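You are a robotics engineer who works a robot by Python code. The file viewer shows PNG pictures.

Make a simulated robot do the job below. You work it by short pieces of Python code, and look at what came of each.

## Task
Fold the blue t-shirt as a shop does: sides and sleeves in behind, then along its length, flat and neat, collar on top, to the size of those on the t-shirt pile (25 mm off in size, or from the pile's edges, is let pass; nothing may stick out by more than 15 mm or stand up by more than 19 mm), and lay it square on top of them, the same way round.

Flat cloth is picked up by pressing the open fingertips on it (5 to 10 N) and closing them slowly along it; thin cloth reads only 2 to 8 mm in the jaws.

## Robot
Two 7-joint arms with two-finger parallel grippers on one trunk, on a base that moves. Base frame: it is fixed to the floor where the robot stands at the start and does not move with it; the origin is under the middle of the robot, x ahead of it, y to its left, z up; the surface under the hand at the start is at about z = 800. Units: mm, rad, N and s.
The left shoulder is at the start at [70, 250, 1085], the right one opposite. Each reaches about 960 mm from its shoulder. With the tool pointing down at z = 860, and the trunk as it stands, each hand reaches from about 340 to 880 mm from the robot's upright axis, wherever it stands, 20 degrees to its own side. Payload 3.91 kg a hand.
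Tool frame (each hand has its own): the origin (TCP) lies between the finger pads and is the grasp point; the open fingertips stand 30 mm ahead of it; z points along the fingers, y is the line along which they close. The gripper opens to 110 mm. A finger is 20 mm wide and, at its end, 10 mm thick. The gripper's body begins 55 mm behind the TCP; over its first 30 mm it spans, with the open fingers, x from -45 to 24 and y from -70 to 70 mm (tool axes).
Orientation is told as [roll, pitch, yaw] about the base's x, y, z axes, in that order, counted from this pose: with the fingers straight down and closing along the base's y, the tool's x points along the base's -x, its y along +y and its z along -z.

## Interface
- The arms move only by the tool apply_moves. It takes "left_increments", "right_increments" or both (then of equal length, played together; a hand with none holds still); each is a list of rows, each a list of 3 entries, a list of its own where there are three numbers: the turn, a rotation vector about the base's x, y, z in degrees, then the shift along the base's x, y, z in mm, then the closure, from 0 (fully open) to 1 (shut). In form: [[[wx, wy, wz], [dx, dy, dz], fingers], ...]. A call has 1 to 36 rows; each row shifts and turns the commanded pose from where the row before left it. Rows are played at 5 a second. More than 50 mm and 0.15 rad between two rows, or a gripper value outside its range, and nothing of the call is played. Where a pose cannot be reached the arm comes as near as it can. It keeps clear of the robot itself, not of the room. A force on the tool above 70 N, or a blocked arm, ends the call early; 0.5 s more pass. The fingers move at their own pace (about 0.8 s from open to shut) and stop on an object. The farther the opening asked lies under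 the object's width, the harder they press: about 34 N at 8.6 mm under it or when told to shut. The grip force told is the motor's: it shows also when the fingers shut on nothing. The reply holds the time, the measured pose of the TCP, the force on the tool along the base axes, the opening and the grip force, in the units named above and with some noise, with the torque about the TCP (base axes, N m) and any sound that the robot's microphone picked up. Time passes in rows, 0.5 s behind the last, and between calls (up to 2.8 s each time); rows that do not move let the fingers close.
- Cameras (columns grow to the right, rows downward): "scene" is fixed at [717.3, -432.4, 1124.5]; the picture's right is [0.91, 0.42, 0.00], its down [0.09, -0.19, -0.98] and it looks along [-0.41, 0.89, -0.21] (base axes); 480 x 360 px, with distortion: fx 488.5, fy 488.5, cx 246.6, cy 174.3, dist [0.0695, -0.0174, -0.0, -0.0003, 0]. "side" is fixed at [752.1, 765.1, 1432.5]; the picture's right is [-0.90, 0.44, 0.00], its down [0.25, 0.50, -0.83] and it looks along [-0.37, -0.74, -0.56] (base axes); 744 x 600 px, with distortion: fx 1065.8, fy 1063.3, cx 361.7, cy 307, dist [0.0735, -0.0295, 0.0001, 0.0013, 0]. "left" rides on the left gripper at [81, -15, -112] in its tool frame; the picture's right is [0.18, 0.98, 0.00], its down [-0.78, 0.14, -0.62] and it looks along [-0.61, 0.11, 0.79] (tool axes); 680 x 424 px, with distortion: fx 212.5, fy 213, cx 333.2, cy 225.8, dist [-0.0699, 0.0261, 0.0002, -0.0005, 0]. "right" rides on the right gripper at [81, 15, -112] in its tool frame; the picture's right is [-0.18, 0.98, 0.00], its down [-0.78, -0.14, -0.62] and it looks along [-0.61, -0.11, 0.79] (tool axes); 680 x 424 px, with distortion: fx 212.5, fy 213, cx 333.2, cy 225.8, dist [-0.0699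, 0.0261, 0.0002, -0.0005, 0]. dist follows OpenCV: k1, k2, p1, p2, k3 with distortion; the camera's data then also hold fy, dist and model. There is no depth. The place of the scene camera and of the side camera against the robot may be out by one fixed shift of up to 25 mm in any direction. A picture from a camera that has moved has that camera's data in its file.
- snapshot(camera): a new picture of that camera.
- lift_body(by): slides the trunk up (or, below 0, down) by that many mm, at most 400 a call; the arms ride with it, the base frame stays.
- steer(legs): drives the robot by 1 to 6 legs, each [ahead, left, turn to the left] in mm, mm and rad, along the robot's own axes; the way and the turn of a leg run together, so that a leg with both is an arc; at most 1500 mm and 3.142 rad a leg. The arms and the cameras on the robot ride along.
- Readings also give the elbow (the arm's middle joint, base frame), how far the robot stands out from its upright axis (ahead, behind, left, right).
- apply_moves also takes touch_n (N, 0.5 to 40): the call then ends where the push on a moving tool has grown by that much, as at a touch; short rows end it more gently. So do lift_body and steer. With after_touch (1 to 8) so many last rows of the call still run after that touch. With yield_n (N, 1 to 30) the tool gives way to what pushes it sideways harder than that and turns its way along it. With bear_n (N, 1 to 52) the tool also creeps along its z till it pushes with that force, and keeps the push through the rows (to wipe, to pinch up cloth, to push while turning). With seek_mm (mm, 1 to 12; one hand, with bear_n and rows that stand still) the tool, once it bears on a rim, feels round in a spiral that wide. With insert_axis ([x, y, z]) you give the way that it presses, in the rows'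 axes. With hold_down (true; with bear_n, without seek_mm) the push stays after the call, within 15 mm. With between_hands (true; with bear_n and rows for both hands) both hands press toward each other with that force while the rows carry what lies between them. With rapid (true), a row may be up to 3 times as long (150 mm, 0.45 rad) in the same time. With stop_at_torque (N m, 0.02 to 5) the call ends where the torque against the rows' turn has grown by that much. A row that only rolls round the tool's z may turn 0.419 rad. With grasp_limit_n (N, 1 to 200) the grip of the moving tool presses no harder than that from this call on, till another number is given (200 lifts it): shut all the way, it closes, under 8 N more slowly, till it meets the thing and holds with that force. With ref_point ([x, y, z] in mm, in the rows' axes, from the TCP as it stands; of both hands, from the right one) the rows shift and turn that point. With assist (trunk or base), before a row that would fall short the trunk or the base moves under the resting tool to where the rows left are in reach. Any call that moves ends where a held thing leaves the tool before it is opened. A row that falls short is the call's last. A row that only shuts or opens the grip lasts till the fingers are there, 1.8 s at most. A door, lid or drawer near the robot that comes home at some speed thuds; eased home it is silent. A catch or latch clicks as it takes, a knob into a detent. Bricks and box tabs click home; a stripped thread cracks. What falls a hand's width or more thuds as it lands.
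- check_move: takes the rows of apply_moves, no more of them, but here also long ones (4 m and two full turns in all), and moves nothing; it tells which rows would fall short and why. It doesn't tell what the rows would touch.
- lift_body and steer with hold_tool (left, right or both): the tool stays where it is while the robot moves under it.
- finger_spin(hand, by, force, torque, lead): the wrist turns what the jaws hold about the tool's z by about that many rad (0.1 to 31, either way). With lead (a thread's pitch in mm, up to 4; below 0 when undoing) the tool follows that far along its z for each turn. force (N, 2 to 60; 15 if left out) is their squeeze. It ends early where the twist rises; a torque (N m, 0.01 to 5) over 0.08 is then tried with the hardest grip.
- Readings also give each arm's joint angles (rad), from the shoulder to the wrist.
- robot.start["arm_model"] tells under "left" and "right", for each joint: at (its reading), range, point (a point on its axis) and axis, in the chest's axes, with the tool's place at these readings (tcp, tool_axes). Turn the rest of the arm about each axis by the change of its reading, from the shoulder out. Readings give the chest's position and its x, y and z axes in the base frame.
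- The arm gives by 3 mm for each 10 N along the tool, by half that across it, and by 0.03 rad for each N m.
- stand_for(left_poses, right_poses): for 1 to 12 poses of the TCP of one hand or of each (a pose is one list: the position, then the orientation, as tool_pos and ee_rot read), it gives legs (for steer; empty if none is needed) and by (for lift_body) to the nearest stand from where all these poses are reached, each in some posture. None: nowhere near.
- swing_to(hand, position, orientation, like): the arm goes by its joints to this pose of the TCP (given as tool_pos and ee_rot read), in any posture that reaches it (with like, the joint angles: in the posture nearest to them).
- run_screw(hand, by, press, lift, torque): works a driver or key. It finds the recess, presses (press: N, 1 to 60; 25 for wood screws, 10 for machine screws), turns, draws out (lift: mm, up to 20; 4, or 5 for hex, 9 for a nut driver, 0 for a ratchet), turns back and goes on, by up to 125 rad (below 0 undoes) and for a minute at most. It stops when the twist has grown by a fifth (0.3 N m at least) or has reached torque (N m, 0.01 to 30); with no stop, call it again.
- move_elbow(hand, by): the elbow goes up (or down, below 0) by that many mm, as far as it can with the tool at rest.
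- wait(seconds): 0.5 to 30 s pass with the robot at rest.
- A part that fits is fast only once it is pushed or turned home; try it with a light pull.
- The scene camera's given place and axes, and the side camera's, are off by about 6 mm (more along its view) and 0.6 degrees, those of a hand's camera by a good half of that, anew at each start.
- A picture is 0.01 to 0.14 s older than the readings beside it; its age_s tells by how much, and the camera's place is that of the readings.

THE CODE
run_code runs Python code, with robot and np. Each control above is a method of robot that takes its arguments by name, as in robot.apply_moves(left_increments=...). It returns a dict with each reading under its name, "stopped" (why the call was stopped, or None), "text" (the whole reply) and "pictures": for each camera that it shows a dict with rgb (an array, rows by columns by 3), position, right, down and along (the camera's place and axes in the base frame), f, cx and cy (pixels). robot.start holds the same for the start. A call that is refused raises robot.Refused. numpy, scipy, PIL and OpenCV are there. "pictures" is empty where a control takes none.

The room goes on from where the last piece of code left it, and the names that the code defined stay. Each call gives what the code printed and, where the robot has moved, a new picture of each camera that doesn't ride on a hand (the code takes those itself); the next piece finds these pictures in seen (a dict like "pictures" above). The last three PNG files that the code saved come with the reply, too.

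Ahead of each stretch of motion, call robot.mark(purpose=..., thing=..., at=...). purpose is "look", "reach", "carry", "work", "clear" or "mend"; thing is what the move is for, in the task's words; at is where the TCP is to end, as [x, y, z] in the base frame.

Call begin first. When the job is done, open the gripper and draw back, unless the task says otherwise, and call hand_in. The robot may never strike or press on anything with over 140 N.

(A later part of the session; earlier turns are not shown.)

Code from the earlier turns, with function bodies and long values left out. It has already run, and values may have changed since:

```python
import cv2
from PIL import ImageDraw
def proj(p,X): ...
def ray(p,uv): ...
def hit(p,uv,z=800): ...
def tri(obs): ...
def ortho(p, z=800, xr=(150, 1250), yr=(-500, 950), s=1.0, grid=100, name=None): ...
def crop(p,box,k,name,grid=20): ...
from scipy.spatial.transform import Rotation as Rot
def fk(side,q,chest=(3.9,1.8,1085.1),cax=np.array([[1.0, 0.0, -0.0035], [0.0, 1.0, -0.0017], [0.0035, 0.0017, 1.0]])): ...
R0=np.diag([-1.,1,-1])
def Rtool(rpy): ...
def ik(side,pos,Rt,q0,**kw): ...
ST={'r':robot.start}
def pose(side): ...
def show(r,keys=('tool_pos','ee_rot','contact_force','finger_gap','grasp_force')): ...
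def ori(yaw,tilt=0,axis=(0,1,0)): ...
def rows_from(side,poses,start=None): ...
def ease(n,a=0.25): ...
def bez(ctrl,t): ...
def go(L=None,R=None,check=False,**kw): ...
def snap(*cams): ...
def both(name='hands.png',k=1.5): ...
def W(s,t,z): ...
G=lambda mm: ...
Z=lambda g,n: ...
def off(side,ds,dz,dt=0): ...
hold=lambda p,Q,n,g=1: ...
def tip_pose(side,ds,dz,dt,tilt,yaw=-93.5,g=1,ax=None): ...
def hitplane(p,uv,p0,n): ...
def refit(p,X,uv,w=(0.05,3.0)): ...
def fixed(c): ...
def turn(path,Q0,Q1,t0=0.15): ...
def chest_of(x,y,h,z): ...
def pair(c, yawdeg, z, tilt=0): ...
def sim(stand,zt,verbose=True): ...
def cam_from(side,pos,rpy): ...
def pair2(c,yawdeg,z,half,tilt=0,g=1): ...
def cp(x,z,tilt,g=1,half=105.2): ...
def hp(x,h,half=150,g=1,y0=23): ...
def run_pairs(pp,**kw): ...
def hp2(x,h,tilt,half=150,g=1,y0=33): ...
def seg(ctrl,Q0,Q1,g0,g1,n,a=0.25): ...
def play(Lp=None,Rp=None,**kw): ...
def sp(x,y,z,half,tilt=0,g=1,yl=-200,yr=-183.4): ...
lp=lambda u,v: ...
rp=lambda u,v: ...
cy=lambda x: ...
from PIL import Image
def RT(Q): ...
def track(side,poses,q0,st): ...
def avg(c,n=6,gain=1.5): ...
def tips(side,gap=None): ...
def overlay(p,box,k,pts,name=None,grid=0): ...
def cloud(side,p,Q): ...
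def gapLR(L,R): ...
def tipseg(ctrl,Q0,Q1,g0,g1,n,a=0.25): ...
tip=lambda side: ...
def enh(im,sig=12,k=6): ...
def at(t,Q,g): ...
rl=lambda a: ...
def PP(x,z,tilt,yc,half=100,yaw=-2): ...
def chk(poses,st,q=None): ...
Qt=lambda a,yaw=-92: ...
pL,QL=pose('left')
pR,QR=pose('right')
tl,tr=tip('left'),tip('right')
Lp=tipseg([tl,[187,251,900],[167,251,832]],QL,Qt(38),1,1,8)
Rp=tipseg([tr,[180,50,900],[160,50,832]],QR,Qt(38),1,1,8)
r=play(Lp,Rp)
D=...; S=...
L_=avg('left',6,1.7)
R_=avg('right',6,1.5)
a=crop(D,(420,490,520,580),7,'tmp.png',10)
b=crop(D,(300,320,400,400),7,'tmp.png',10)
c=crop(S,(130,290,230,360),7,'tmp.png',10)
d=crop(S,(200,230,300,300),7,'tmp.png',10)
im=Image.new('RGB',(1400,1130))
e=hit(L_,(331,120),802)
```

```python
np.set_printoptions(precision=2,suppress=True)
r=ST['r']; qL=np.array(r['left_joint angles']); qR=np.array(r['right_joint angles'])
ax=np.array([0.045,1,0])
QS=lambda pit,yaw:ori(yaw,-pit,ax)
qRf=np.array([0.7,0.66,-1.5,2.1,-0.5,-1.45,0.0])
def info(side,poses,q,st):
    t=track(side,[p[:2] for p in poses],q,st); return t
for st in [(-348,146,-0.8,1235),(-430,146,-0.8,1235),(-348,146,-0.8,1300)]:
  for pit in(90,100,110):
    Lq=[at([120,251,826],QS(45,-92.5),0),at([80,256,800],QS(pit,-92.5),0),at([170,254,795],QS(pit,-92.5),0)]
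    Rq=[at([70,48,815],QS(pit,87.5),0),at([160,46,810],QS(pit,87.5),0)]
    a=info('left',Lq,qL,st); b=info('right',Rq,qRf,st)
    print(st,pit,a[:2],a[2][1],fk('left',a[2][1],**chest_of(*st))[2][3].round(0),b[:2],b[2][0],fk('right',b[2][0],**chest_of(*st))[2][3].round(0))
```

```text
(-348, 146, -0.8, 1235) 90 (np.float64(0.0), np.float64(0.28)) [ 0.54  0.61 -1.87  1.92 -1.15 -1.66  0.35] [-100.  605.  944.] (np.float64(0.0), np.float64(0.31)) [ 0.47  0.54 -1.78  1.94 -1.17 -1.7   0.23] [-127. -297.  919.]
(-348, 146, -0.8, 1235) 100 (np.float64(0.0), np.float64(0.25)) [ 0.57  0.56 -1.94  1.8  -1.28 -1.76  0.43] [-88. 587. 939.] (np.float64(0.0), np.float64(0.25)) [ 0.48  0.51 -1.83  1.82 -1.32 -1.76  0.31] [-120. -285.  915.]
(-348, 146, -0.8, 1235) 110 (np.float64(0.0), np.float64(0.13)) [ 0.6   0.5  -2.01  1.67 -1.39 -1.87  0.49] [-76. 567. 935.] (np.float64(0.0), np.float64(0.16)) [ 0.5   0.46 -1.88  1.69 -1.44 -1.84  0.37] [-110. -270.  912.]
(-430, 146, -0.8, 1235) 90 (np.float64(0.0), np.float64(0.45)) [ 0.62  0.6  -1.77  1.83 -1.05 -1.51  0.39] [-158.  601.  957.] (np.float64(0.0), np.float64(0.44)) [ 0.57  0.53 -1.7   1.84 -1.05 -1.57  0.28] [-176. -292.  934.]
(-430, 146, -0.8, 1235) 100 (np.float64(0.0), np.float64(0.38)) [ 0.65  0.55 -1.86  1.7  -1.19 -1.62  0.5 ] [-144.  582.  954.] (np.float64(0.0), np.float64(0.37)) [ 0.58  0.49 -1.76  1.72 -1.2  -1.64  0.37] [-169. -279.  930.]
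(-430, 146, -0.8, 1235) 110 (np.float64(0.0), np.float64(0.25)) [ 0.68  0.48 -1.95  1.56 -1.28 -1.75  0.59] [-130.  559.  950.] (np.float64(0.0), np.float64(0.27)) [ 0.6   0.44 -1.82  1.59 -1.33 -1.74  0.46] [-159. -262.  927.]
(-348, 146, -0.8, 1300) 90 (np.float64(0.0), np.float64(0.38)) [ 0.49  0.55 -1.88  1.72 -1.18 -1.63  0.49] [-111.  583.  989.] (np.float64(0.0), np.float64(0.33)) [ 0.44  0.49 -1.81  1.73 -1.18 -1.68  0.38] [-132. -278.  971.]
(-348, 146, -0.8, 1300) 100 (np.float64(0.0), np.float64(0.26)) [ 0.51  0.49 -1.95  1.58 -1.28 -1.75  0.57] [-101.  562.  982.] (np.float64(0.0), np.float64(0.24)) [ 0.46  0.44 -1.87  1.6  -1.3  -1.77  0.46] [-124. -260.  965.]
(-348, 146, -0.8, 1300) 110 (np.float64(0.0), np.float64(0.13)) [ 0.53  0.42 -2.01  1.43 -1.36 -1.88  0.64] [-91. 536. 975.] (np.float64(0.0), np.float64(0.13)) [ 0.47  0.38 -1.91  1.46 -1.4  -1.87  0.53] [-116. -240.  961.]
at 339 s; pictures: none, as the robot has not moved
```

```python
from scipy.optimize import least_squares
r=ST['r']; CH=dict(chest=r['chest position'],cax=np.array(r['chest axes']))
edge=lambda y:168+(y-25)*0.058
def clear(side,p,Q,g=110,cloth=True):
    C=cloud(side,p,Q); M=Q.as_matrix()@R0
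    C=np.vstack([C,p+np.array([[a,s*(g/2+b),z] for s in(1,-1) for a in(-10,10) for b,z in((0,30),(10,30),(10,10),(17,5),(17,-55))])@M.T])
    def dbox(C,lo,hi): return np.linalg.norm(np.maximum(0,np.maximum(np.array(lo)-C,C-np.array(hi))),axis=1).min()
    E=C.copy(); E[:,0]-=edge(E[:,1])
    d=[dbox(E,(0,-180,700),(800,1000,802)),dbox(C,(132,-10,715),(170,113,728))]
    if cloth: d.append(dbox(C,(115,15,735),(460,285,845)))
    return np.array(d)
pL,QL=pose('left'); pR,QR=pose('right'); tl,tr=tip('left'),tip('right')
def release(t,Q):
    return [at(t+[-3,0,-4],Q,1),at(t+[-6,0,-8],Q,1),at(t+[-9,0,-8],Q,G(14)),at(t+[-18,0,-7],Q,G(24)),at(t+[-36,0,-6],Q,G(26)),at(t+[-58,0,0],Q,G(26))]
RelL,RelR=release(tl,QL),release(tr,QR)
q1,e=ik('right',RelR[-1][0],RT(RelR[-1][1]),qR,**CH)
PIT=100
endR=at([70,48,812],QS(PIT,87.5),0); endL=at([85,256,797],QS(PIT,-92.5),0)
q2,e2=ik('right',endR[0],RT(endR[1]),np.array([0.7,0.5,-1.95,1.85,-1.3,-1.76,0.31]),**CH); print(q1,e,q2,e2)
def jpath(q1,q2,ctrl,n,g0,g1):
    out=[];q=q1.copy()
    for t in ease(n,0.15):
        qi=q1+(q2-q1)*t; pd=bez(ctrl,t)
        f=lambda x:np.r_[fk('right',np.r_[x,qi[4:]],**CH)[0]-pd,20*(x-qi[:4])]
        x=least_squares(f,q[:4]).x; q=np.r_[x,qi[4:]]; p,M,pts=fk('right',q,**CH)
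        out.append((p,Rot.from_matrix(M@R0.T),g0+(g1-g0)*max(0,(t-0.6)/0.4),q,pts[3]))
    return out
J=jpath(q1,q2,[RelR[-1][0],RelR[-1][0]+[-80,10,70],endR[0]+[-50,20,80],endR[0]],28,G(26),0)
Rp=RelR+[j[:3] for j in J]; Rp[-1]=endR
Lq=seg([RelL[-1][0],RelL[-1][0]+[-45,0,0],endL[0]],QL,endL[1],G(26),G(26),14); Lq=[(p,Q,G(26)*(1-max(0,(i-6)/7))) for i,(p,Q,g) in enumerate(Lq)]
Lp=RelL+Lq+[Lq[-1]]*14
for j,l in zip(J[::2],Lp[6::2]): print(j[0].round(0),j[1].apply([0,0,-1]),j[3],j[4].round(0),clear('right',j[0],j[1],110*(1-j[2])).round(0),clear('left',l[0],l[1],110*(1-l[2])).round(0),round(gapLR(l,j)))
rr=rows_from('right',Rp); print(max(np.linalg.norm(x[0]) for x in rr))
print(robot.check_move(left_increments=rows_from('left',Lp),right_increments=rr)['text'])
```

```text
[ 1.41  0.42 -2.18  2.24 -2.74  1.5   0.59] 0.0011981226823701975 [ 0.57  0.48 -1.94  1.82 -1.26 -1.85  0.33] 0.000550123908179071
[ 83.  51. 856.] [ 0.6  -0.01 -0.8 ] [ 1.41  0.43 -2.18  2.25 -2.73  1.48  0.59] [  85. -263. 1163.] [ 67. 103.   1.] [ 70. 162.   0.] 42
[ 74.  53. 864.] [ 0.52  0.08 -0.85] [ 1.44  0.49 -2.16  2.29 -2.67  1.35  0.58] [  77. -285. 1176.] [ 77. 116.   8.] [ 78. 163.   2.] 49
[ 58.  55. 876.] [ 0.37  0.24 -0.9 ] [ 1.48  0.61 -2.13  2.32 -2.56  1.09  0.56] [  55. -326. 1190.] [ 95. 133.  27.] [ 91. 163.  12.] 74
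[ 43.  57. 885.] [ 0.22  0.43 -0.87] [ 1.47  0.74 -2.1   2.33 -2.43  0.81  0.53] [  24. -368. 1191.] [114. 143.  46.] [ 97. 159.  21.] 131
[ 31.  59. 890.] [ 0.11  0.63 -0.77] [ 1.41  0.86 -2.07  2.3  -2.31  0.53  0.51] [ -10. -401. 1179.] [129. 152.  61.] [ 98. 151.  25.] 123
[ 22.  61. 891.] [ 0.08  0.79 -0.6 ] [ 1.32  0.94 -2.06  2.27 -2.18  0.25  0.49] [ -42. -423. 1160.] [127. 160.  69.] [ 95. 143.  28.] 122
[ 16.  62. 889.] [ 0.13  0.91 -0.4 ] [ 1.2   0.99 -2.05  2.22 -2.06 -0.04  0.47] [ -65. -433. 1138.] [124. 151.  62.] [ 87. 138.  20.] 126
[ 12.  62. 884.] [ 0.24  0.95 -0.21] [ 1.07  0.99 -2.05  2.17 -1.93 -0.32  0.45] [ -79. -434. 1111.] [121. 147.  64.] [ 85. 137.  18.] 124
[ 11.  62. 875.] [ 0.4   0.91 -0.04] [ 0.94  0.95 -2.05  2.13 -1.81 -0.6   0.43] [ -87. -425. 1080.] [129. 137.  73.] [ 85. 137.  18.] 125
[ 13.  61. 864.] [0.59 0.8  0.08] [ 0.83  0.89 -2.04  2.09 -1.69 -0.88  0.4 ] [ -90. -407. 1044.] [124. 133.  65.] [ 85. 137.  18.] 129
[ 18.  59. 850.] [0.77 0.62 0.14] [ 0.72  0.79 -2.03  2.04 -1.56 -1.16  0.38] [ -93. -381. 1005.] [114. 114.  58.] [ 85. 137.  18.] 137
[ 25.  56. 834.] [0.91 0.38 0.16] [ 0.64  0.68 -2.    1.98 -1.44 -1.44  0.36] [ -93. -345.  968.] [104.  90.  49.] [ 85. 137.  18.] 140
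[ 34.  52. 817.] [0.98 0.12 0.17] [ 0.59  0.56 -1.96  1.89 -1.32 -1.7   0.34] [ -92. -304.  937.] [94. 67. 40.] [ 85. 137.  18.] 117
[ 40.  50. 808.] [ 0.98 -0.03  0.17] [ 0.57  0.49 -1.94  1.83 -1.26 -1.84  0.33] [ -89. -280.  924.] [89. 56. 34.] [ 85. 137.  18.] 86
9.438052182521561
every row is in reach
at 339 s; pictures: scene, side
```

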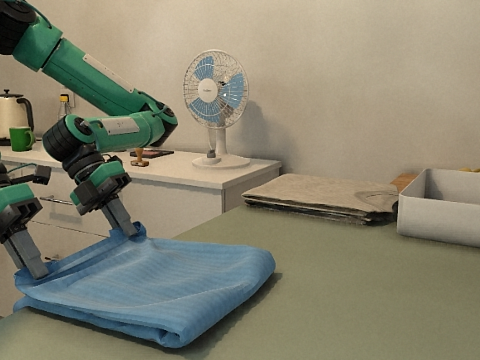

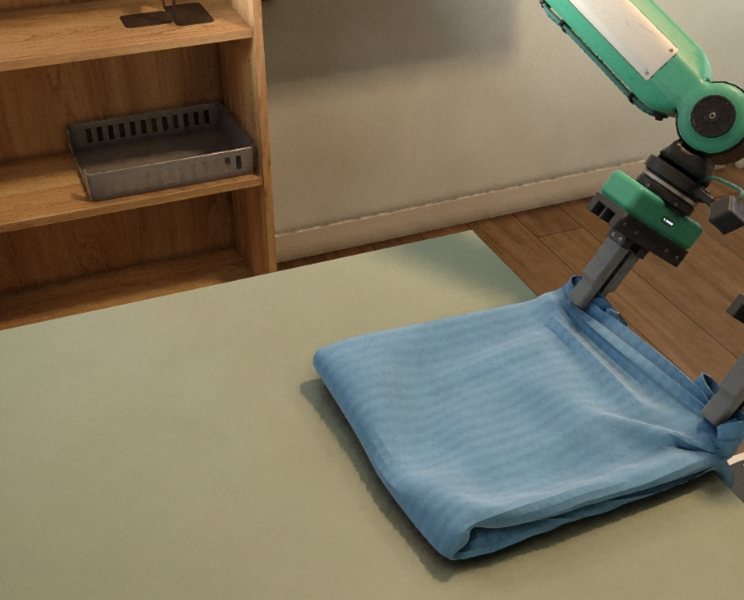

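```python
robot.mark(purpose='clear',thing='blue t-shirt, hem',at=RelL[-1][0].round(0).tolist())
r=play(RelL,RelR)
J=jpath(q1,q2,[RelR[-1][0],RelR[-1][0]+[-80,10,70],endR[0]+[-50,20,80],endR[0]],32,G(26),0)
Rp=[j[:3] for j in J]; Rp[-1]=endR
Lq=seg([RelL[-1][0],RelL[-1][0]+[-50,0,0],endL[0]+[-25,0,0],endL[0]],QL,endL[1],G(26),G(26),32,0.15); Lq=[(p,Q,G(26)*(1-np.clip((i-18)/10,0,1))) for i,(p,Q,g) in enumerate(Lq)]
print(min(gapLR(a,b) for a,b in zip(Lq,Rp)))
robot.mark(purpose='reach',thing='blue t-shirt, both shoulders',at=[135,150,800])
r=play(Lq,Rp)
if r:
    print(r['left_joint angles'],r['right_joint angles'],r['left_elbow'],r['right_elbow'])
D=avg('side',3,1.3); S=avg('scene',3,1.3); L_=avg('left',4,1.5); R_=avg('right',4,1.4)
crop(S,(0,180,320,360),4,'c1.png',0); crop(D,(260,220,744,600),3,'tmp.png',0); both()
```

```text
stopped None t 340.8
left tool_pos=[91.3, 251.6, 855.5] ee_rot=[0.665, 0.004, -1.607] contact_force=[0.2, 0.0, -0.6] finger_gap=27.0 grasp_force=0.1
right tool_pos=[83.8, 50.4, 855.1] ee_rot=[0.665, -0.002, -1.607] contact_force=[0.7, 0.1, 0.4] finger_gap=27.0 grasp_force=0.1
41.56365087652411
stopped None t 348.2
left tool_pos=[55.7, 257.6, 791.6] ee_rot=[1.744, -0.005, -1.62] contact_force=[-0.1, 0.4, -0.7] finger_gap=109.8 grasp_force=0.1
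right tool_pos=[40.3, 50.1, 806.7] ee_rot=[-1.749, 0.002, 1.522] contact_force=[1.0, 0.3, 0.3] finger_gap=109.8 grasp_force=0.1
[0.466, 0.585, -1.801, 1.796, -1.363, -1.653, 0.412] [0.208, 0.524, -1.492, 1.813, -1.513, -1.524, 0.271] [-119.9, 596.9, 926.1] [-203.9, -289.3, 887.0]
at 348 s; pictures: scene, side, c1.png, tmp.png, hands.png
```

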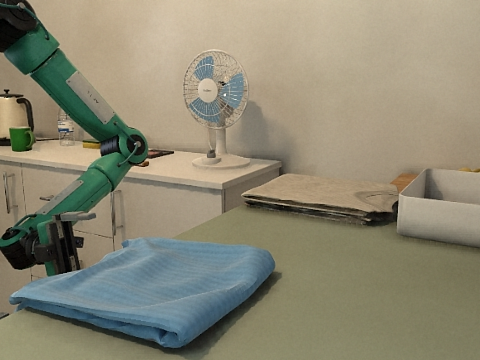

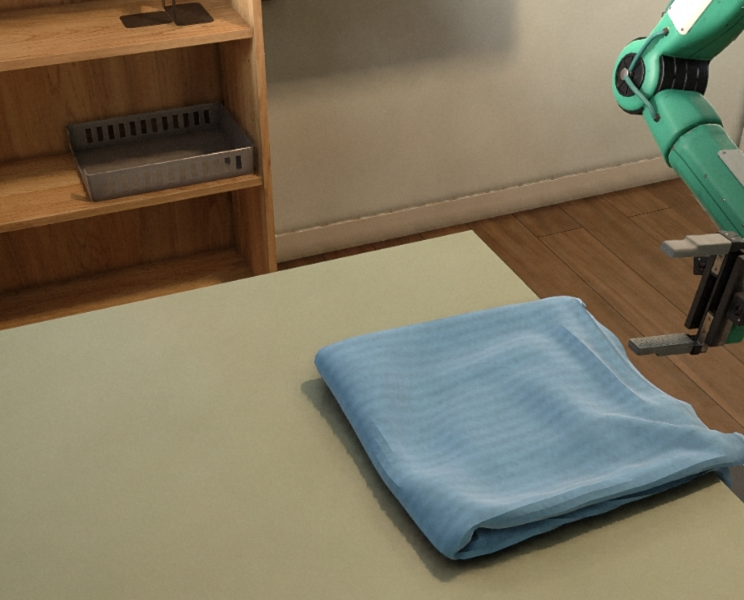

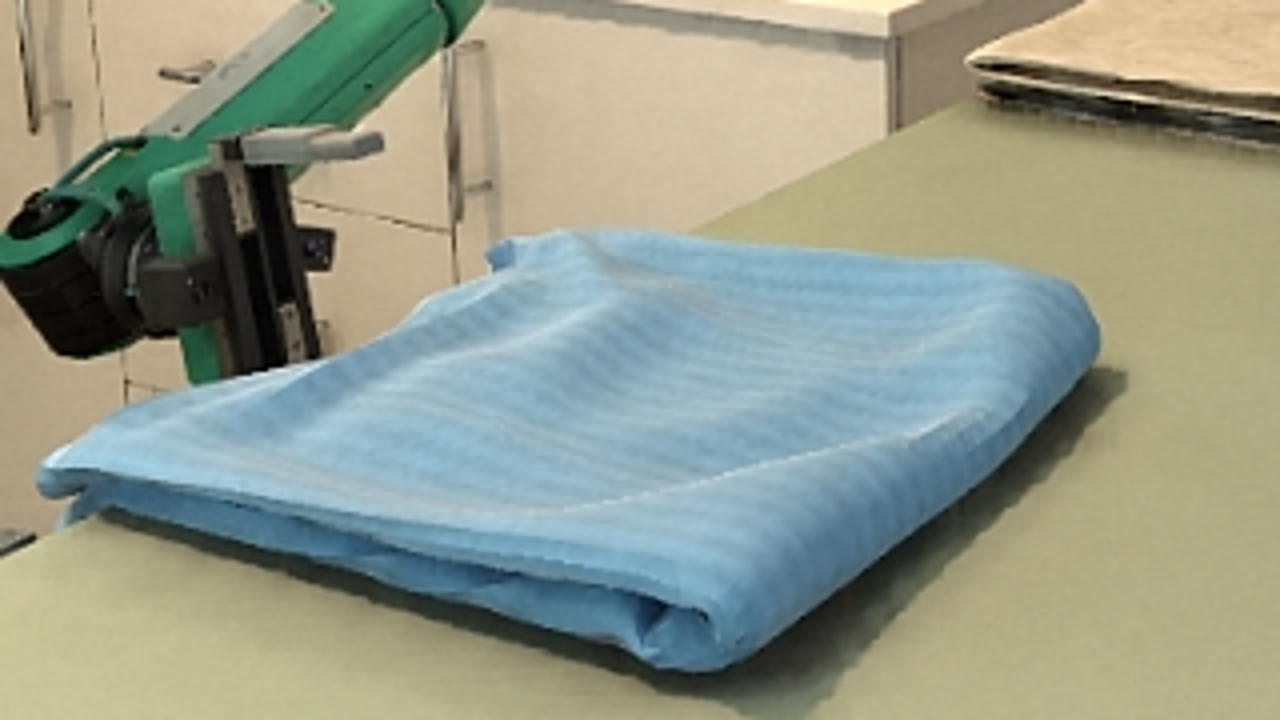

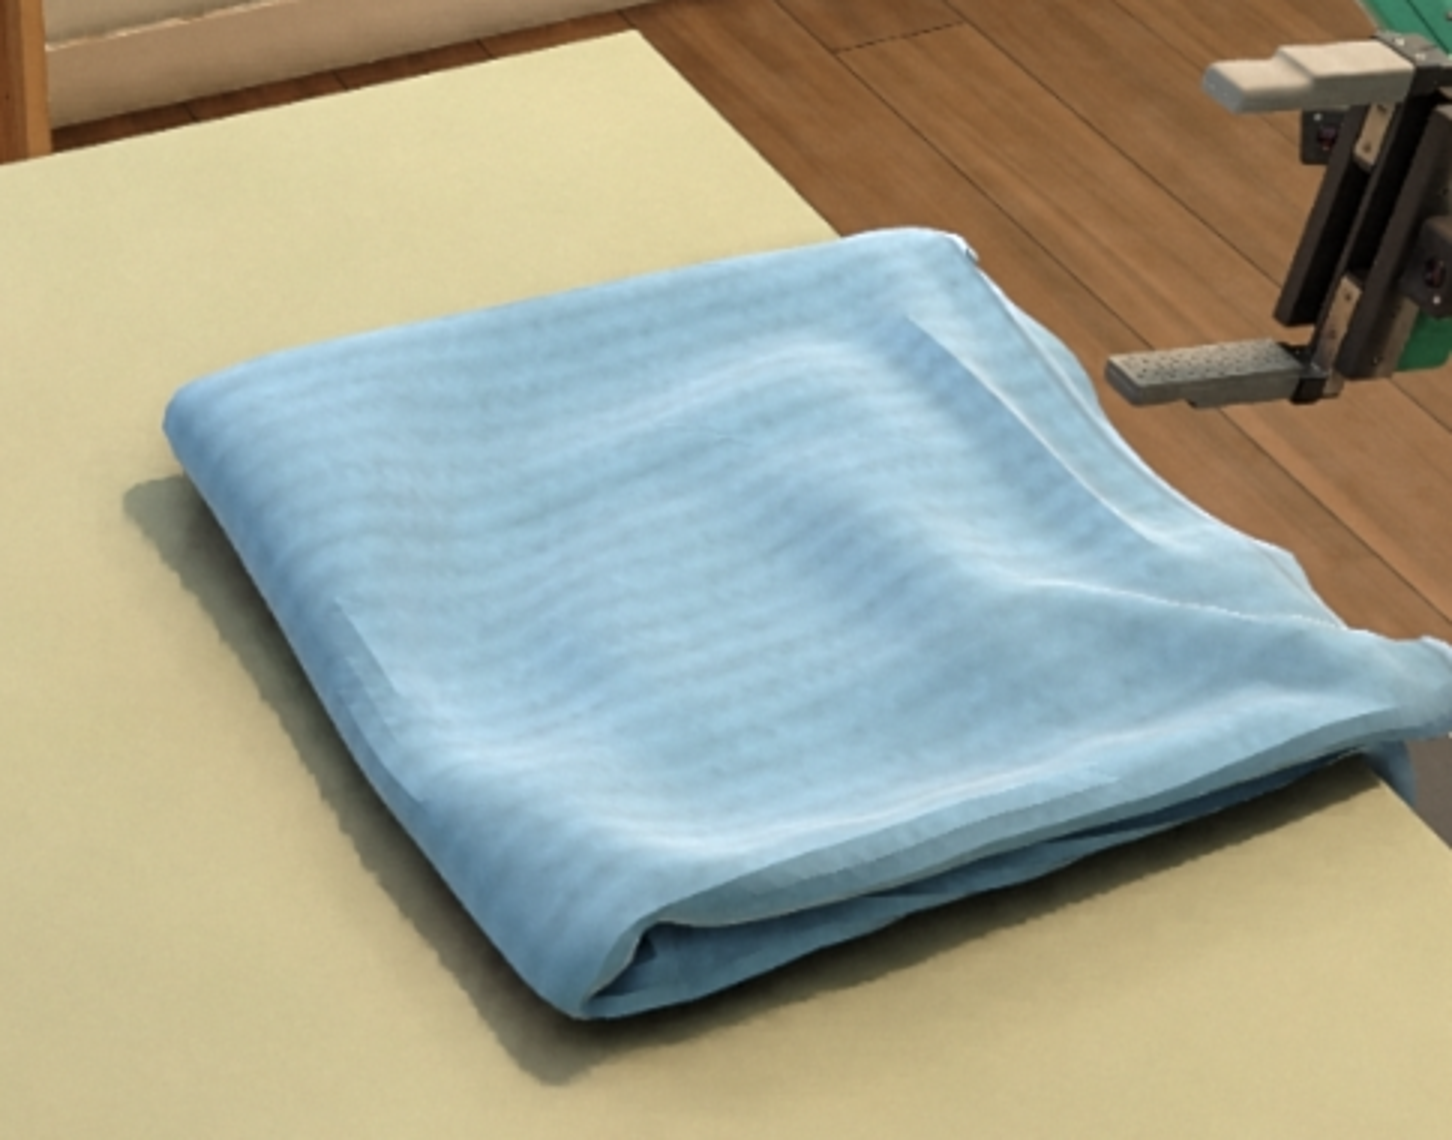

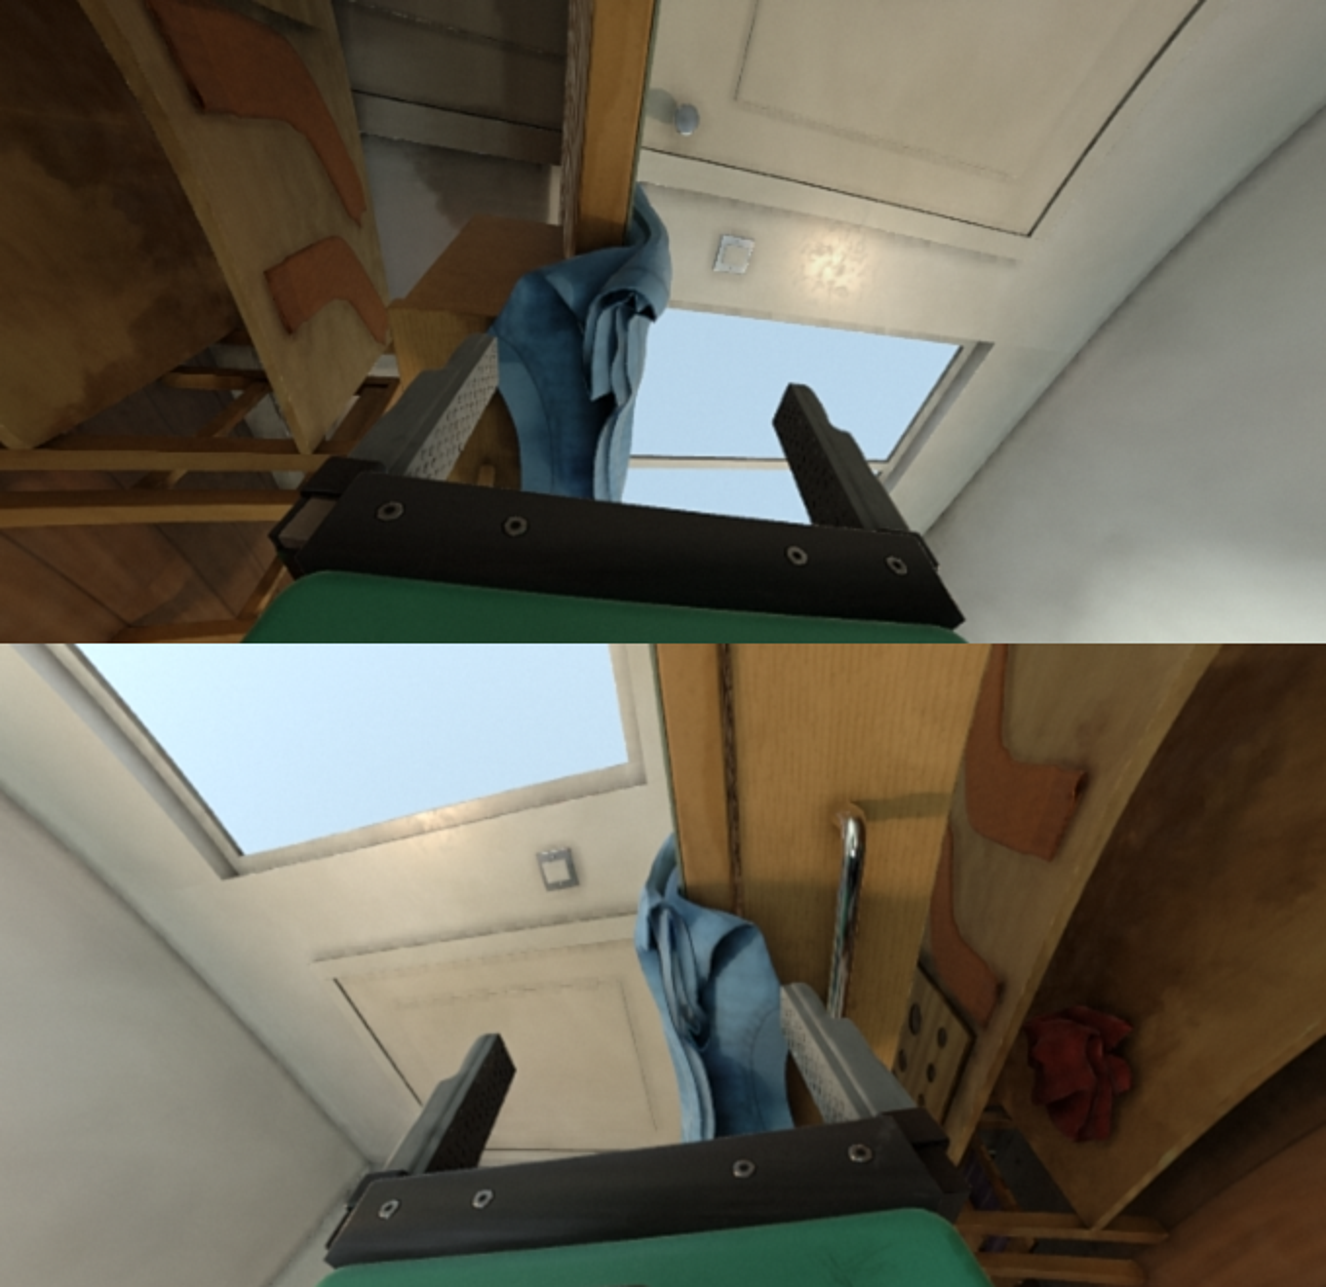

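```python
def front(p,x=140,yr=(-30,330),zr=(700,870),s=4,grid=20):
    ys=np.arange(yr[1],yr[0],-1/s); zs=np.arange(zr[1],zr[0],-1/s); Zg,Yg=np.meshgrid(zs,ys,indexing='ij')
    uv=np.nan_to_num(proj(p,np.stack([x+(Yg-150)*0.058,Yg,Zg],-1)),nan=-10).astype(np.float32)
    im=Image.fromarray(cv2.remap(np.ascontiguousarray(p['rgb']),uv[...,0],uv[...,1],cv2.INTER_CUBIC)); d=ImageDraw.Draw(im,'RGBA')
    for z in range(int(np.ceil(zr[0]/grid))*grid,zr[1]+1,grid): v=(zr[1]-z)*s; d.line([(0,v),(im.width,v)],fill=(255,255,0,60)); d.text((2,v+1),str(z),fill=(255,255,0,255))
    for y in range(int(np.ceil(yr[0]/grid))*grid,yr[1]+1,grid): u=(yr[1]-y)*s; d.line([(u,0),(u,im.height)],fill=(255,255,0,60)); d.text((u+2,2),str(y),fill=(255,255,0,255))
    return im
L_=avg('left',8,1.7); R_=avg('right',8,1.4); LB,RB=dict(L_),dict(R_)
a=front(L_); b=front(R_); im=Image.new('RGB',(a.width,2*a.height)); im.paste(a,(0,0)); im.paste(b,(0,a.height)); im.save('o1.png')
a=crop(L_,(235,80,365,260),6,'tmp.png',10); b=crop(R_,(310,80,450,260),6,'tmp.png',10)
im=Image.new('RGB',(1620,1080)); im.paste(a,(0,0)); im.paste(b,(780,0)); im.save('tmp.png'); print(L_['position'],R_['position'])
```

```text
[-48.1 343.4 756.6] [-71.  -25.6 772.9]
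at 348 s; pictures: o1.png, tmp.png
```

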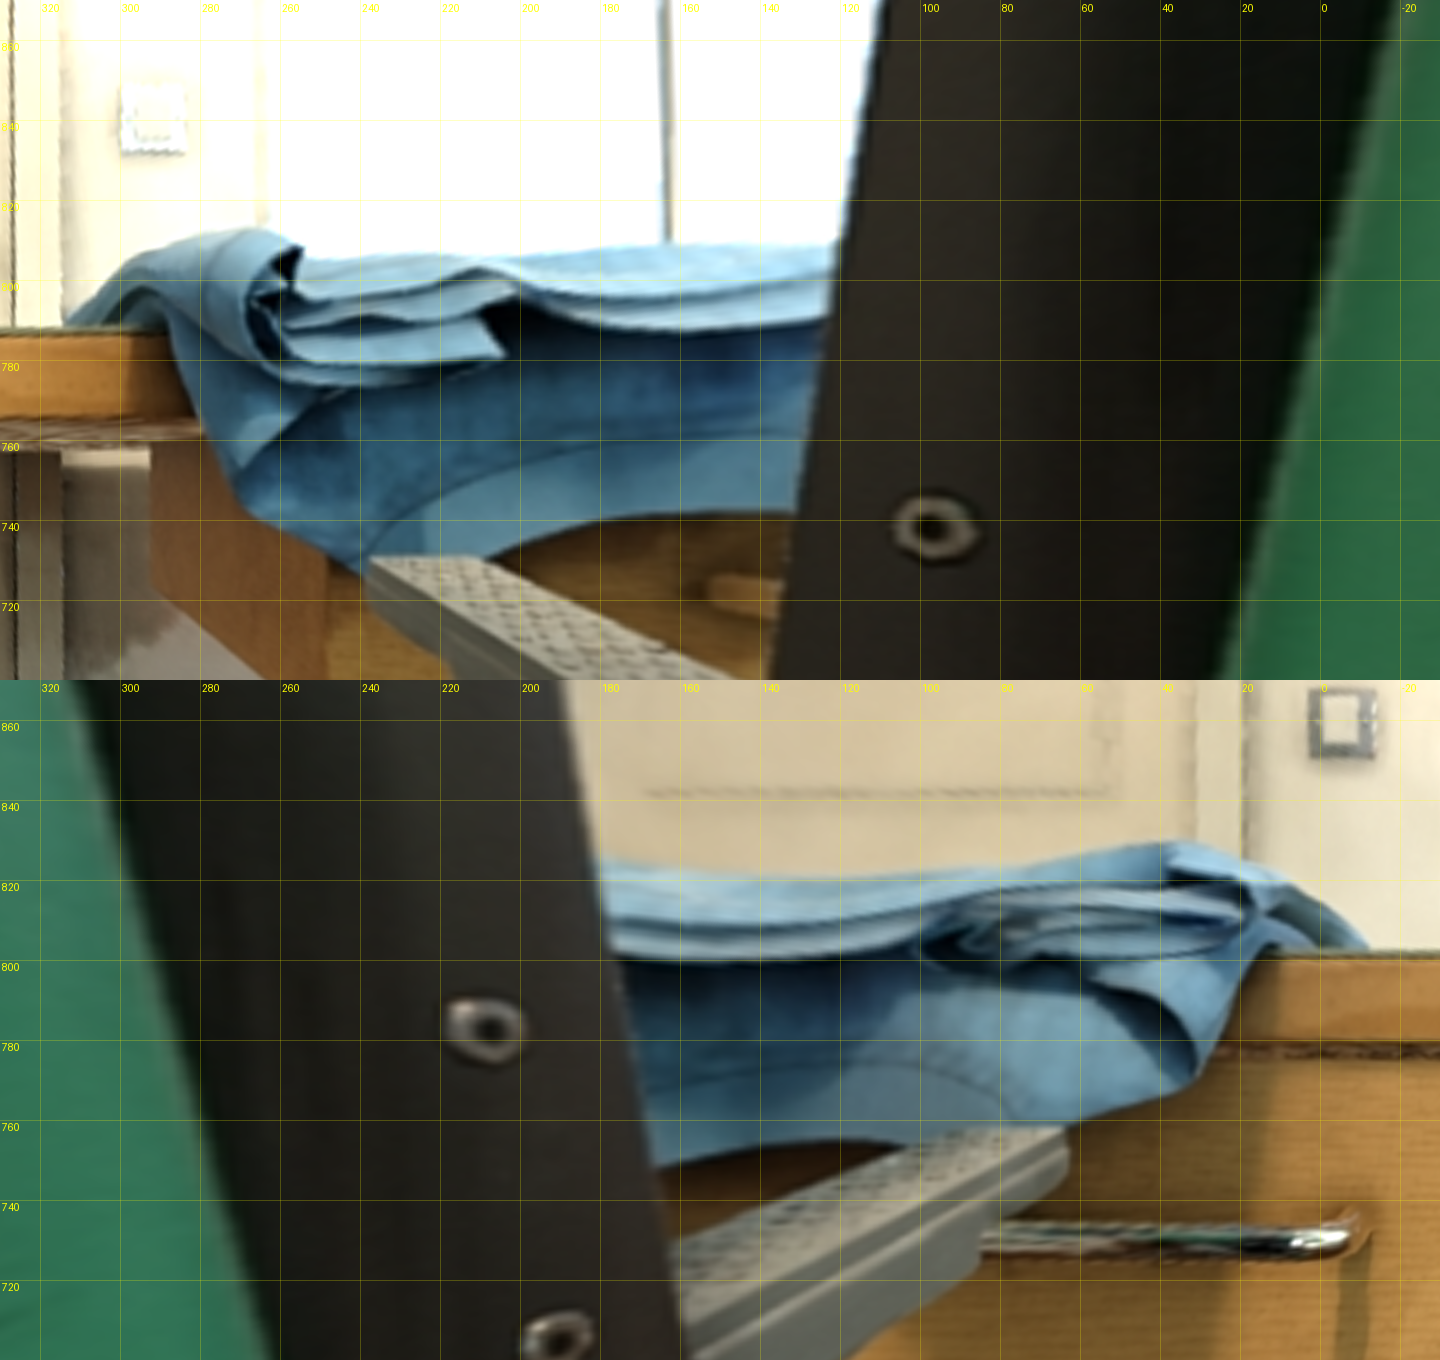

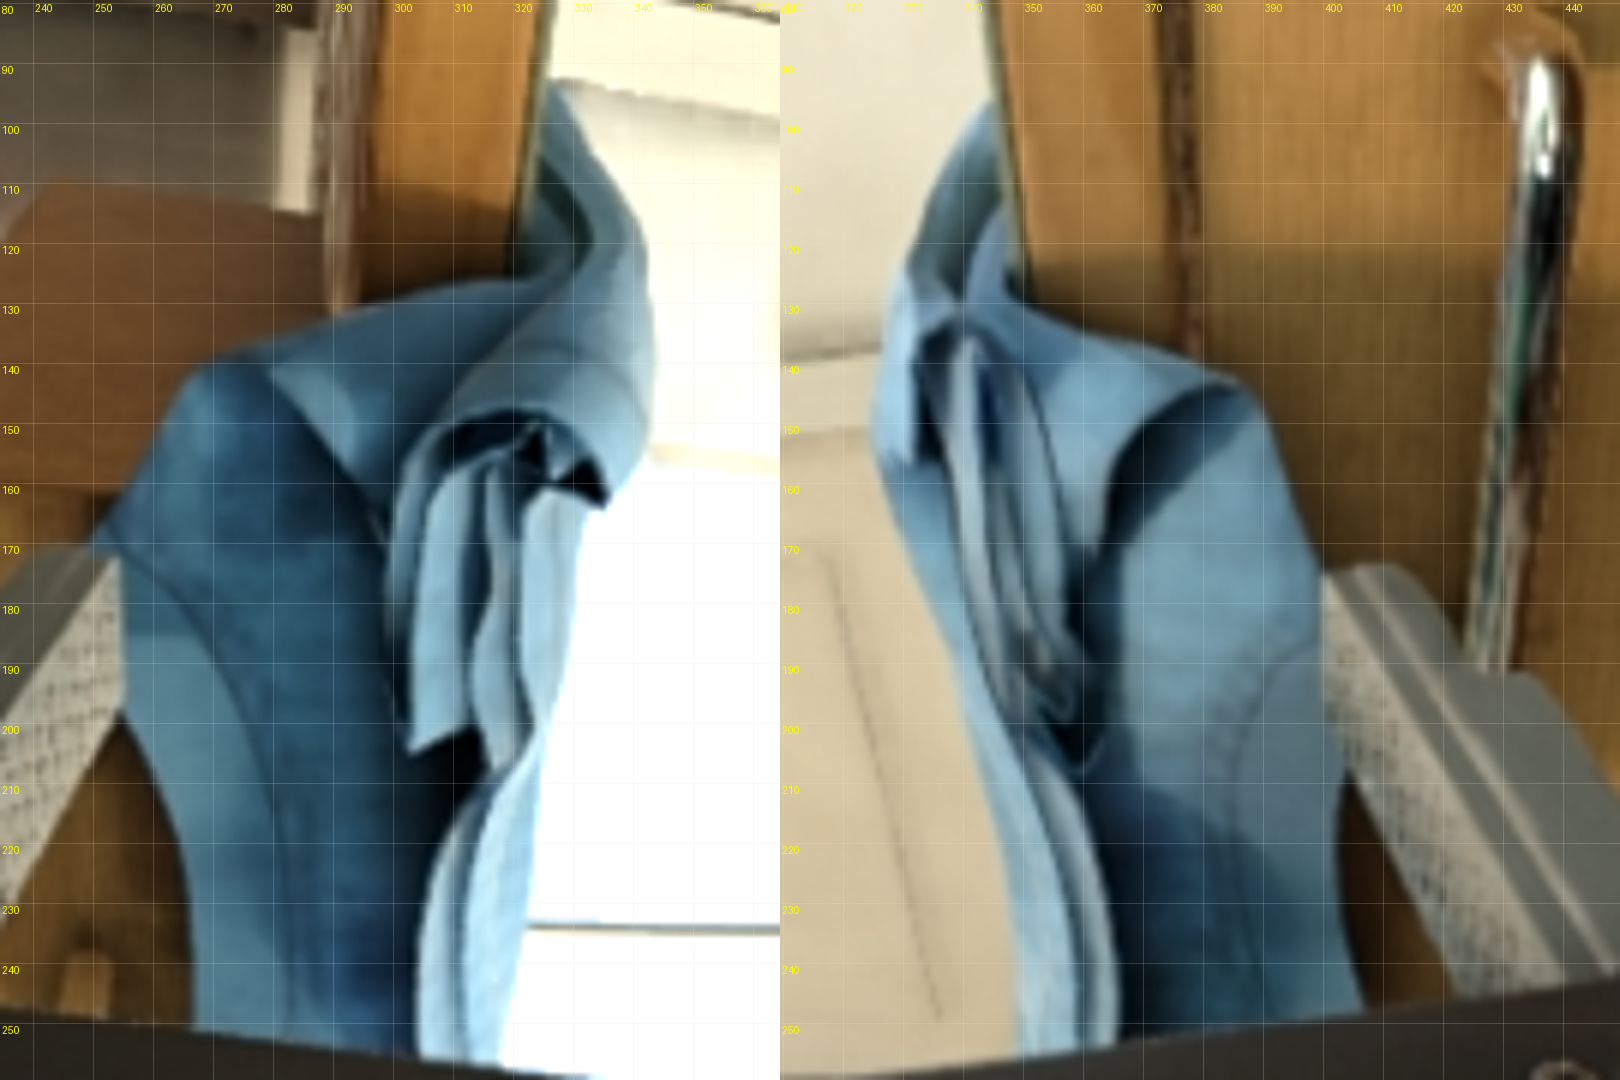

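```python
def low(P,pit,yaw,g):
    Q=QS(pit,yaw); a=Q.apply([0,0,-1]); c=Q.apply([0,1,0]); c=c*np.sign(c[2])
    return (np.array(P,float)-30*a+(g/2)*c,Q,G(g))
Lw=[(104,738,100,110),(125,734,100,110),(148,734,100,110),(165,736,100,110),(168,740,100,108),(163,749,99,99),(155,760,98,90),(148,774,96,80),(144,788,94,70),(144,799,92,60),(149,803,91,54)]
Rw=[(86,754,100,110),(104,751,100,110),(124,751,100,110),(139,752,100,110),(143,756,100,108),(141,763,99,99),(137,772,98,90),(133,782,96,80),(131,792,94,70),(132,800,92,60),(137,803,91,54)]
Lp=[low((x,255-(x-150)*0.045,z),p,-92.5,g) for x,z,p,g in Lw]; Rp=[low((x,46-(x-140)*0.045,z),p,87.5,g) for x,z,p,g in Rw]
for a,b in zip(Lp,Rp): print(clear('left',a[0],a[1],110*(1-a[2]),False).round(0),clear('right',b[0],b[1],110*(1-b[2]),False).round(0),round(gapLR(a,b)))
print(robot.check_move(left_increments=rows_from('left',Lp),right_increments=rows_from('right',Rp))['text'])
```

```text
[ 76. 137.] [81. 47.] 83
[ 55. 133.] [63. 29.] 83
[ 31. 121.] [43. 14.] 83
[ 14. 112.] [28. 14.] 84
[ 11. 110.] [24. 12.] 84
[ 17. 113.] [27. 19.] 84
[ 25. 117.] [31. 29.] 83
[ 32. 121.] [35. 41.] 83
[ 37. 126.] [37. 51.] 82
[ 37. 128.] [37. 59.] 82
[ 32. 126.] [32. 61.] 82
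every row is in reach
at 348 s; pictures: scene, side
```

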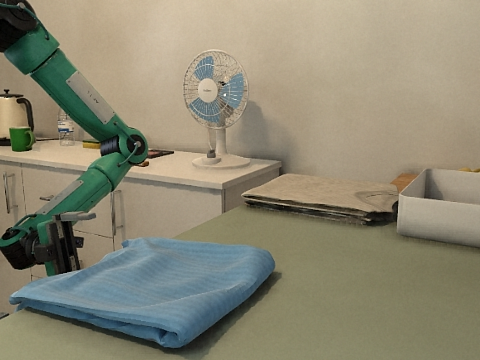

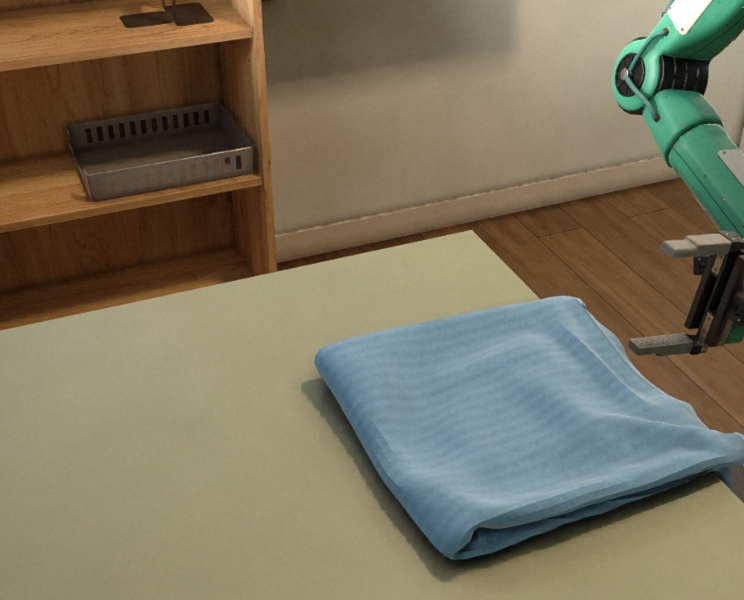

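```python
r=play(Lp[:4],Rp[:4])
L_=avg('left',4,1.7); R_=avg('right',4,1.4)
a=crop(L_,(200,70,400,260),4,'tmp.png',10); b=crop(R_,(280,70,480,260),4,'tmp.png',10)
im=Image.new('RGB',(1600,760)); im.paste(a,(0,0)); im.paste(b,(800,0)); im.save('tmp.png'); print(L_['position'],R_['position'])
```

```text
stopped None t 349.4
left tool_pos=[126.0, 255.8, 784.9] ee_rot=[1.742, 0.002, -1.62] contact_force=[-0.1, 0.2, -0.5] finger_gap=109.8 grasp_force=0.0
right tool_pos=[100.9, 47.6, 801.8] ee_rot=[-1.74, 0.005, 1.53] contact_force=[0.6, 0.0, 0.4] finger_gap=109.8 grasp_force=0.0
[ 21.7 341.7 750.7] [-10.6 -29.2 768.8]
at 353 s; pictures: scene, side, tmp.png
```

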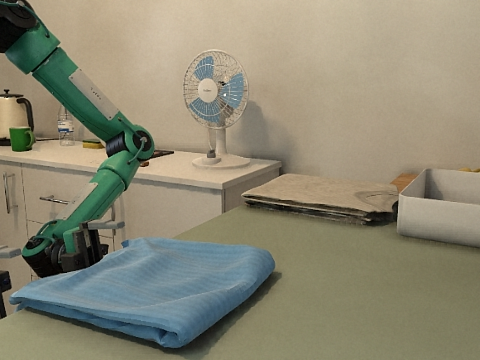

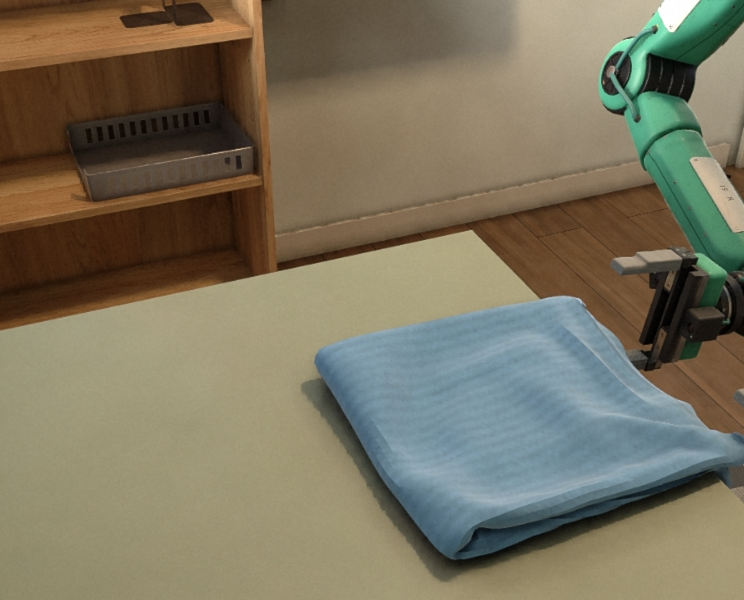

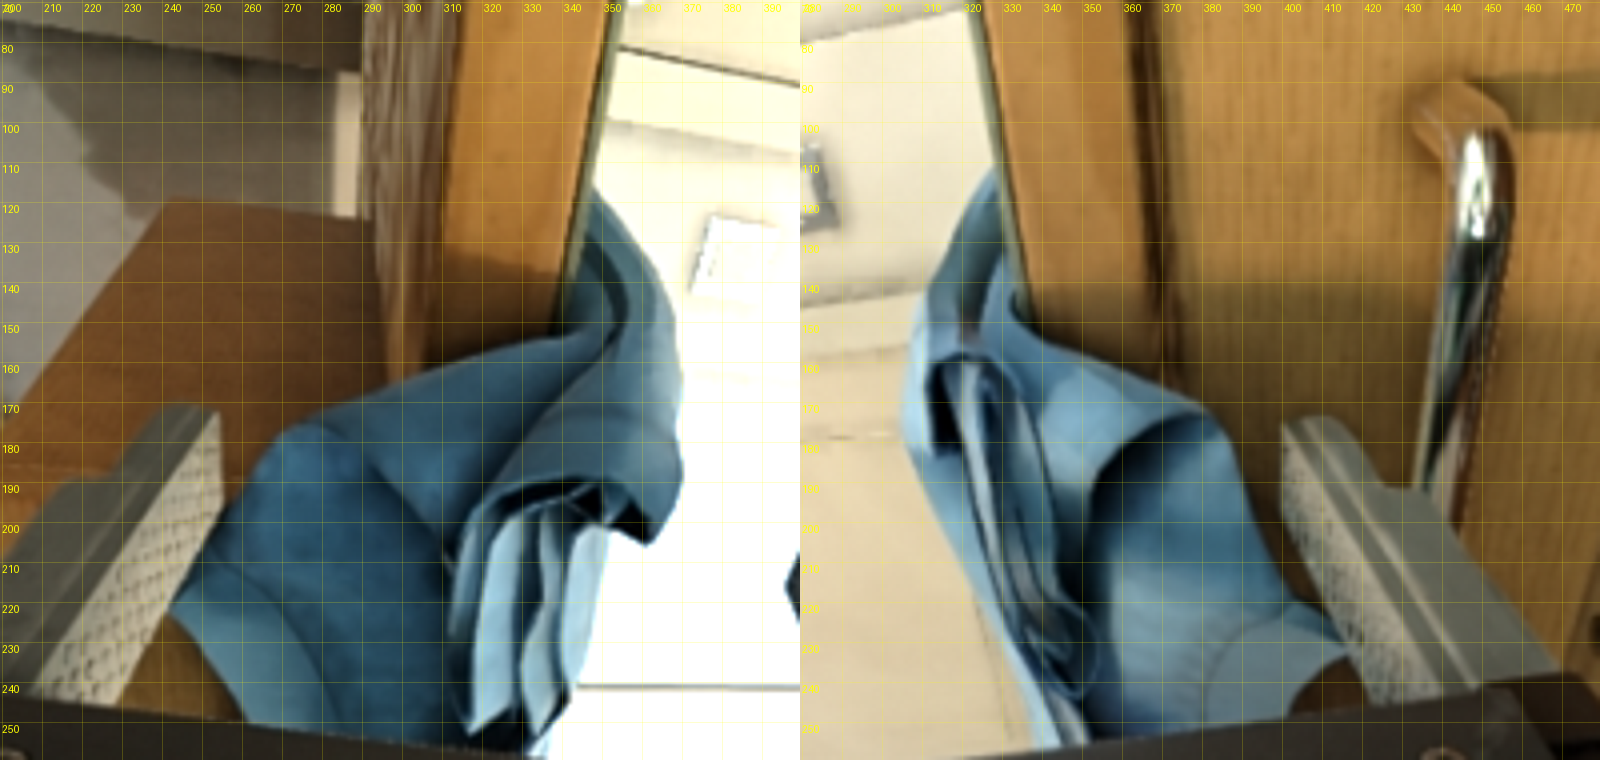

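```python
def corr(side,p,uv,pos,Q,g=109.8):
    # turn the camera so that the lower fingertip's outer top corner lands on uv
    M=Q.as_matrix()@R0; s=1 if M[2,1]<0 else -1
    X=pos+M@np.array([10,s*g/2,30]); d0=ray(p,uv); d1=X-p['position']; d1/=np.linalg.norm(d1)
    v=np.cross(d0,d1); Rm=Rot.from_rotvec(v); q=dict(p)
    for k in('right','down','along'): q[k]=Rm.apply(p[k])
    return q,Rm,X
pL,QL=pose('left'); pR,QR=pose('right')
Lc,RmL,XL=corr('left',L_,(254,172.5),pL,QL); Rc,RmR,XR=corr('right',R_,(400,175),pR,QR)
def rot(p,Rm):
    q=dict(p)
    for k in('right','down','along'): q[k]=Rm.apply(p[k])
    return q
LBc,RBc=rot(LB,RmL),rot(RB,RmR); print(XL,XR,np.degrees(RmL.as_rotvec()),np.degrees(RmR.as_rotvec()))
print('L corner',tri([(LBc,(268,140)),(Lc,(271,176))]))
print('L collar seam',tri([(LBc,(252,166)),(Lc,(250,209))]))
print('L hem flap corner',tri([(LBc,(303,205)),(Lc,(316.5,253))]))
print('L hem top',tri([(LBc,(335,164)),(Lc,(361,205.5))]))
print('R corner',tri([(RBc,(386,143.5)),(Rc,(381,173))]))
print('R hem',tri([(RBc,(332,157)),(Rc,(315.5,183))]))
for nm,p,uvs in(('L',Lc,[(347,110),(341,138)]),('Lb',LBc,[(324,95),(321,113)]),('R',Rc,[(325,90),(334,135)]),('Rb',RBc,[(345,90),(349,118)])):
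    print(nm,[hit(p,uv,802).round(0) for uv in uvs])
```

```text
[165.36 263.97 735.93] [139.27  35.78 752.79] [-0.88 -1.67  0.21] [-0.59  1.25 -0.45]
L corner (array([157.56, 266.65, 748.89]), [np.float64(1.005874466666236), np.float64(1.0058744666662778)])
L collar seam (array([151.26, 241.96, 734.68]), [np.float64(1.0014663884761077), np.float64(1.0014663884759059)])
L hem flap corner (array([140.56, 206.33, 787.7 ]), [np.float64(0.9224653087736128), np.float64(0.9224653087736092)])
L hem top (array([143.6 , 256.22, 814.19]), [np.float64(0.585567620504454), np.float64(0.5855676205045744)])
R corner (array([124.81,  27.14, 766.29]), [np.float64(0.22472207656637355), np.float64(0.22472207656633414)])
R hem (array([155.68,  43.87, 822.43]), [np.float64(0.3689320006707887), np.float64(0.36893200067083026)])
L [array([195., 308., 802.]), array([194., 287., 802.])]
Lb [array([193., 307., 802.]), array([194., 290., 802.])]
R [array([159., -24., 802.]), array([168.,   9., 802.])]
Rb [array([169., -17., 802.]), array([176.,  10., 802.])]
at 353 s; pictures: none, as the robot has not moved
```

```python
Lw=[(173,736,100,110),(174,741,100,108),(168,750,99,99),(160,761,98,90),(152,774,96,80),(147,788,94,70),(146,799,92,60),(151,804,91,54),(162,804,90,50)]
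Rw=[(144,753,100,110),(145,757,100,108),(143,764,99,99),(139,773,98,90),(135,783,96,80),(133,792,94,70),(134,800,92,60),(139,804,91,54),(149,804,90,50)]
Lp=[low((x,255-(x-150)*0.045,z),p,-92.5,g) for x,z,p,g in Lw]; Rp=[low((x,46-(x-140)*0.045,z),p,87.5,g) for x,z,p,g in Rw]
robot.mark(purpose='reach',thing='blue t-shirt, both shoulders',at=[138,150,807])
r=play(Lp,Rp)
L_=avg('left',4,1.7); R_=avg('right',4,1.4); S=avg('scene',2,1.3); D=avg('side',2,1.3)
a=crop(L_,(240,70,400,260),5,'tmp.png',10); b=crop(R_,(270,70,430,260),5,'tmp.png',10)
im=Image.new('RGB',(1600,950)); im.paste(a,(0,0)); im.paste(b,(800,0)); im.save('tmp.png'); print(L_['position'],R_['position'])
crop(S,(0,200,180,340),6,'c1.png',0); crop(D,(500,240,744,520),4,'c2.png',0)
```

```text
stopped None t 355.7
left tool_pos=[132.2, 256.1, 828.9] ee_rot=[1.571, -0.002, -1.613] contact_force=[-0.2, 0.3, -0.8] finger_gap=50.5 grasp_force=0.0
right tool_pos=[118.3, 47.3, 828.3] ee_rot=[-1.571, 0.0, 1.52] contact_force=[0.4, 0.3, 0.0] finger_gap=49.8 grasp_force=0.0
[ 23.3 341.4 813.3] [  2.2 -28.4 813.9]
at 356 s; pictures: scene, side, tmp.png, c1.png, c2.png
```

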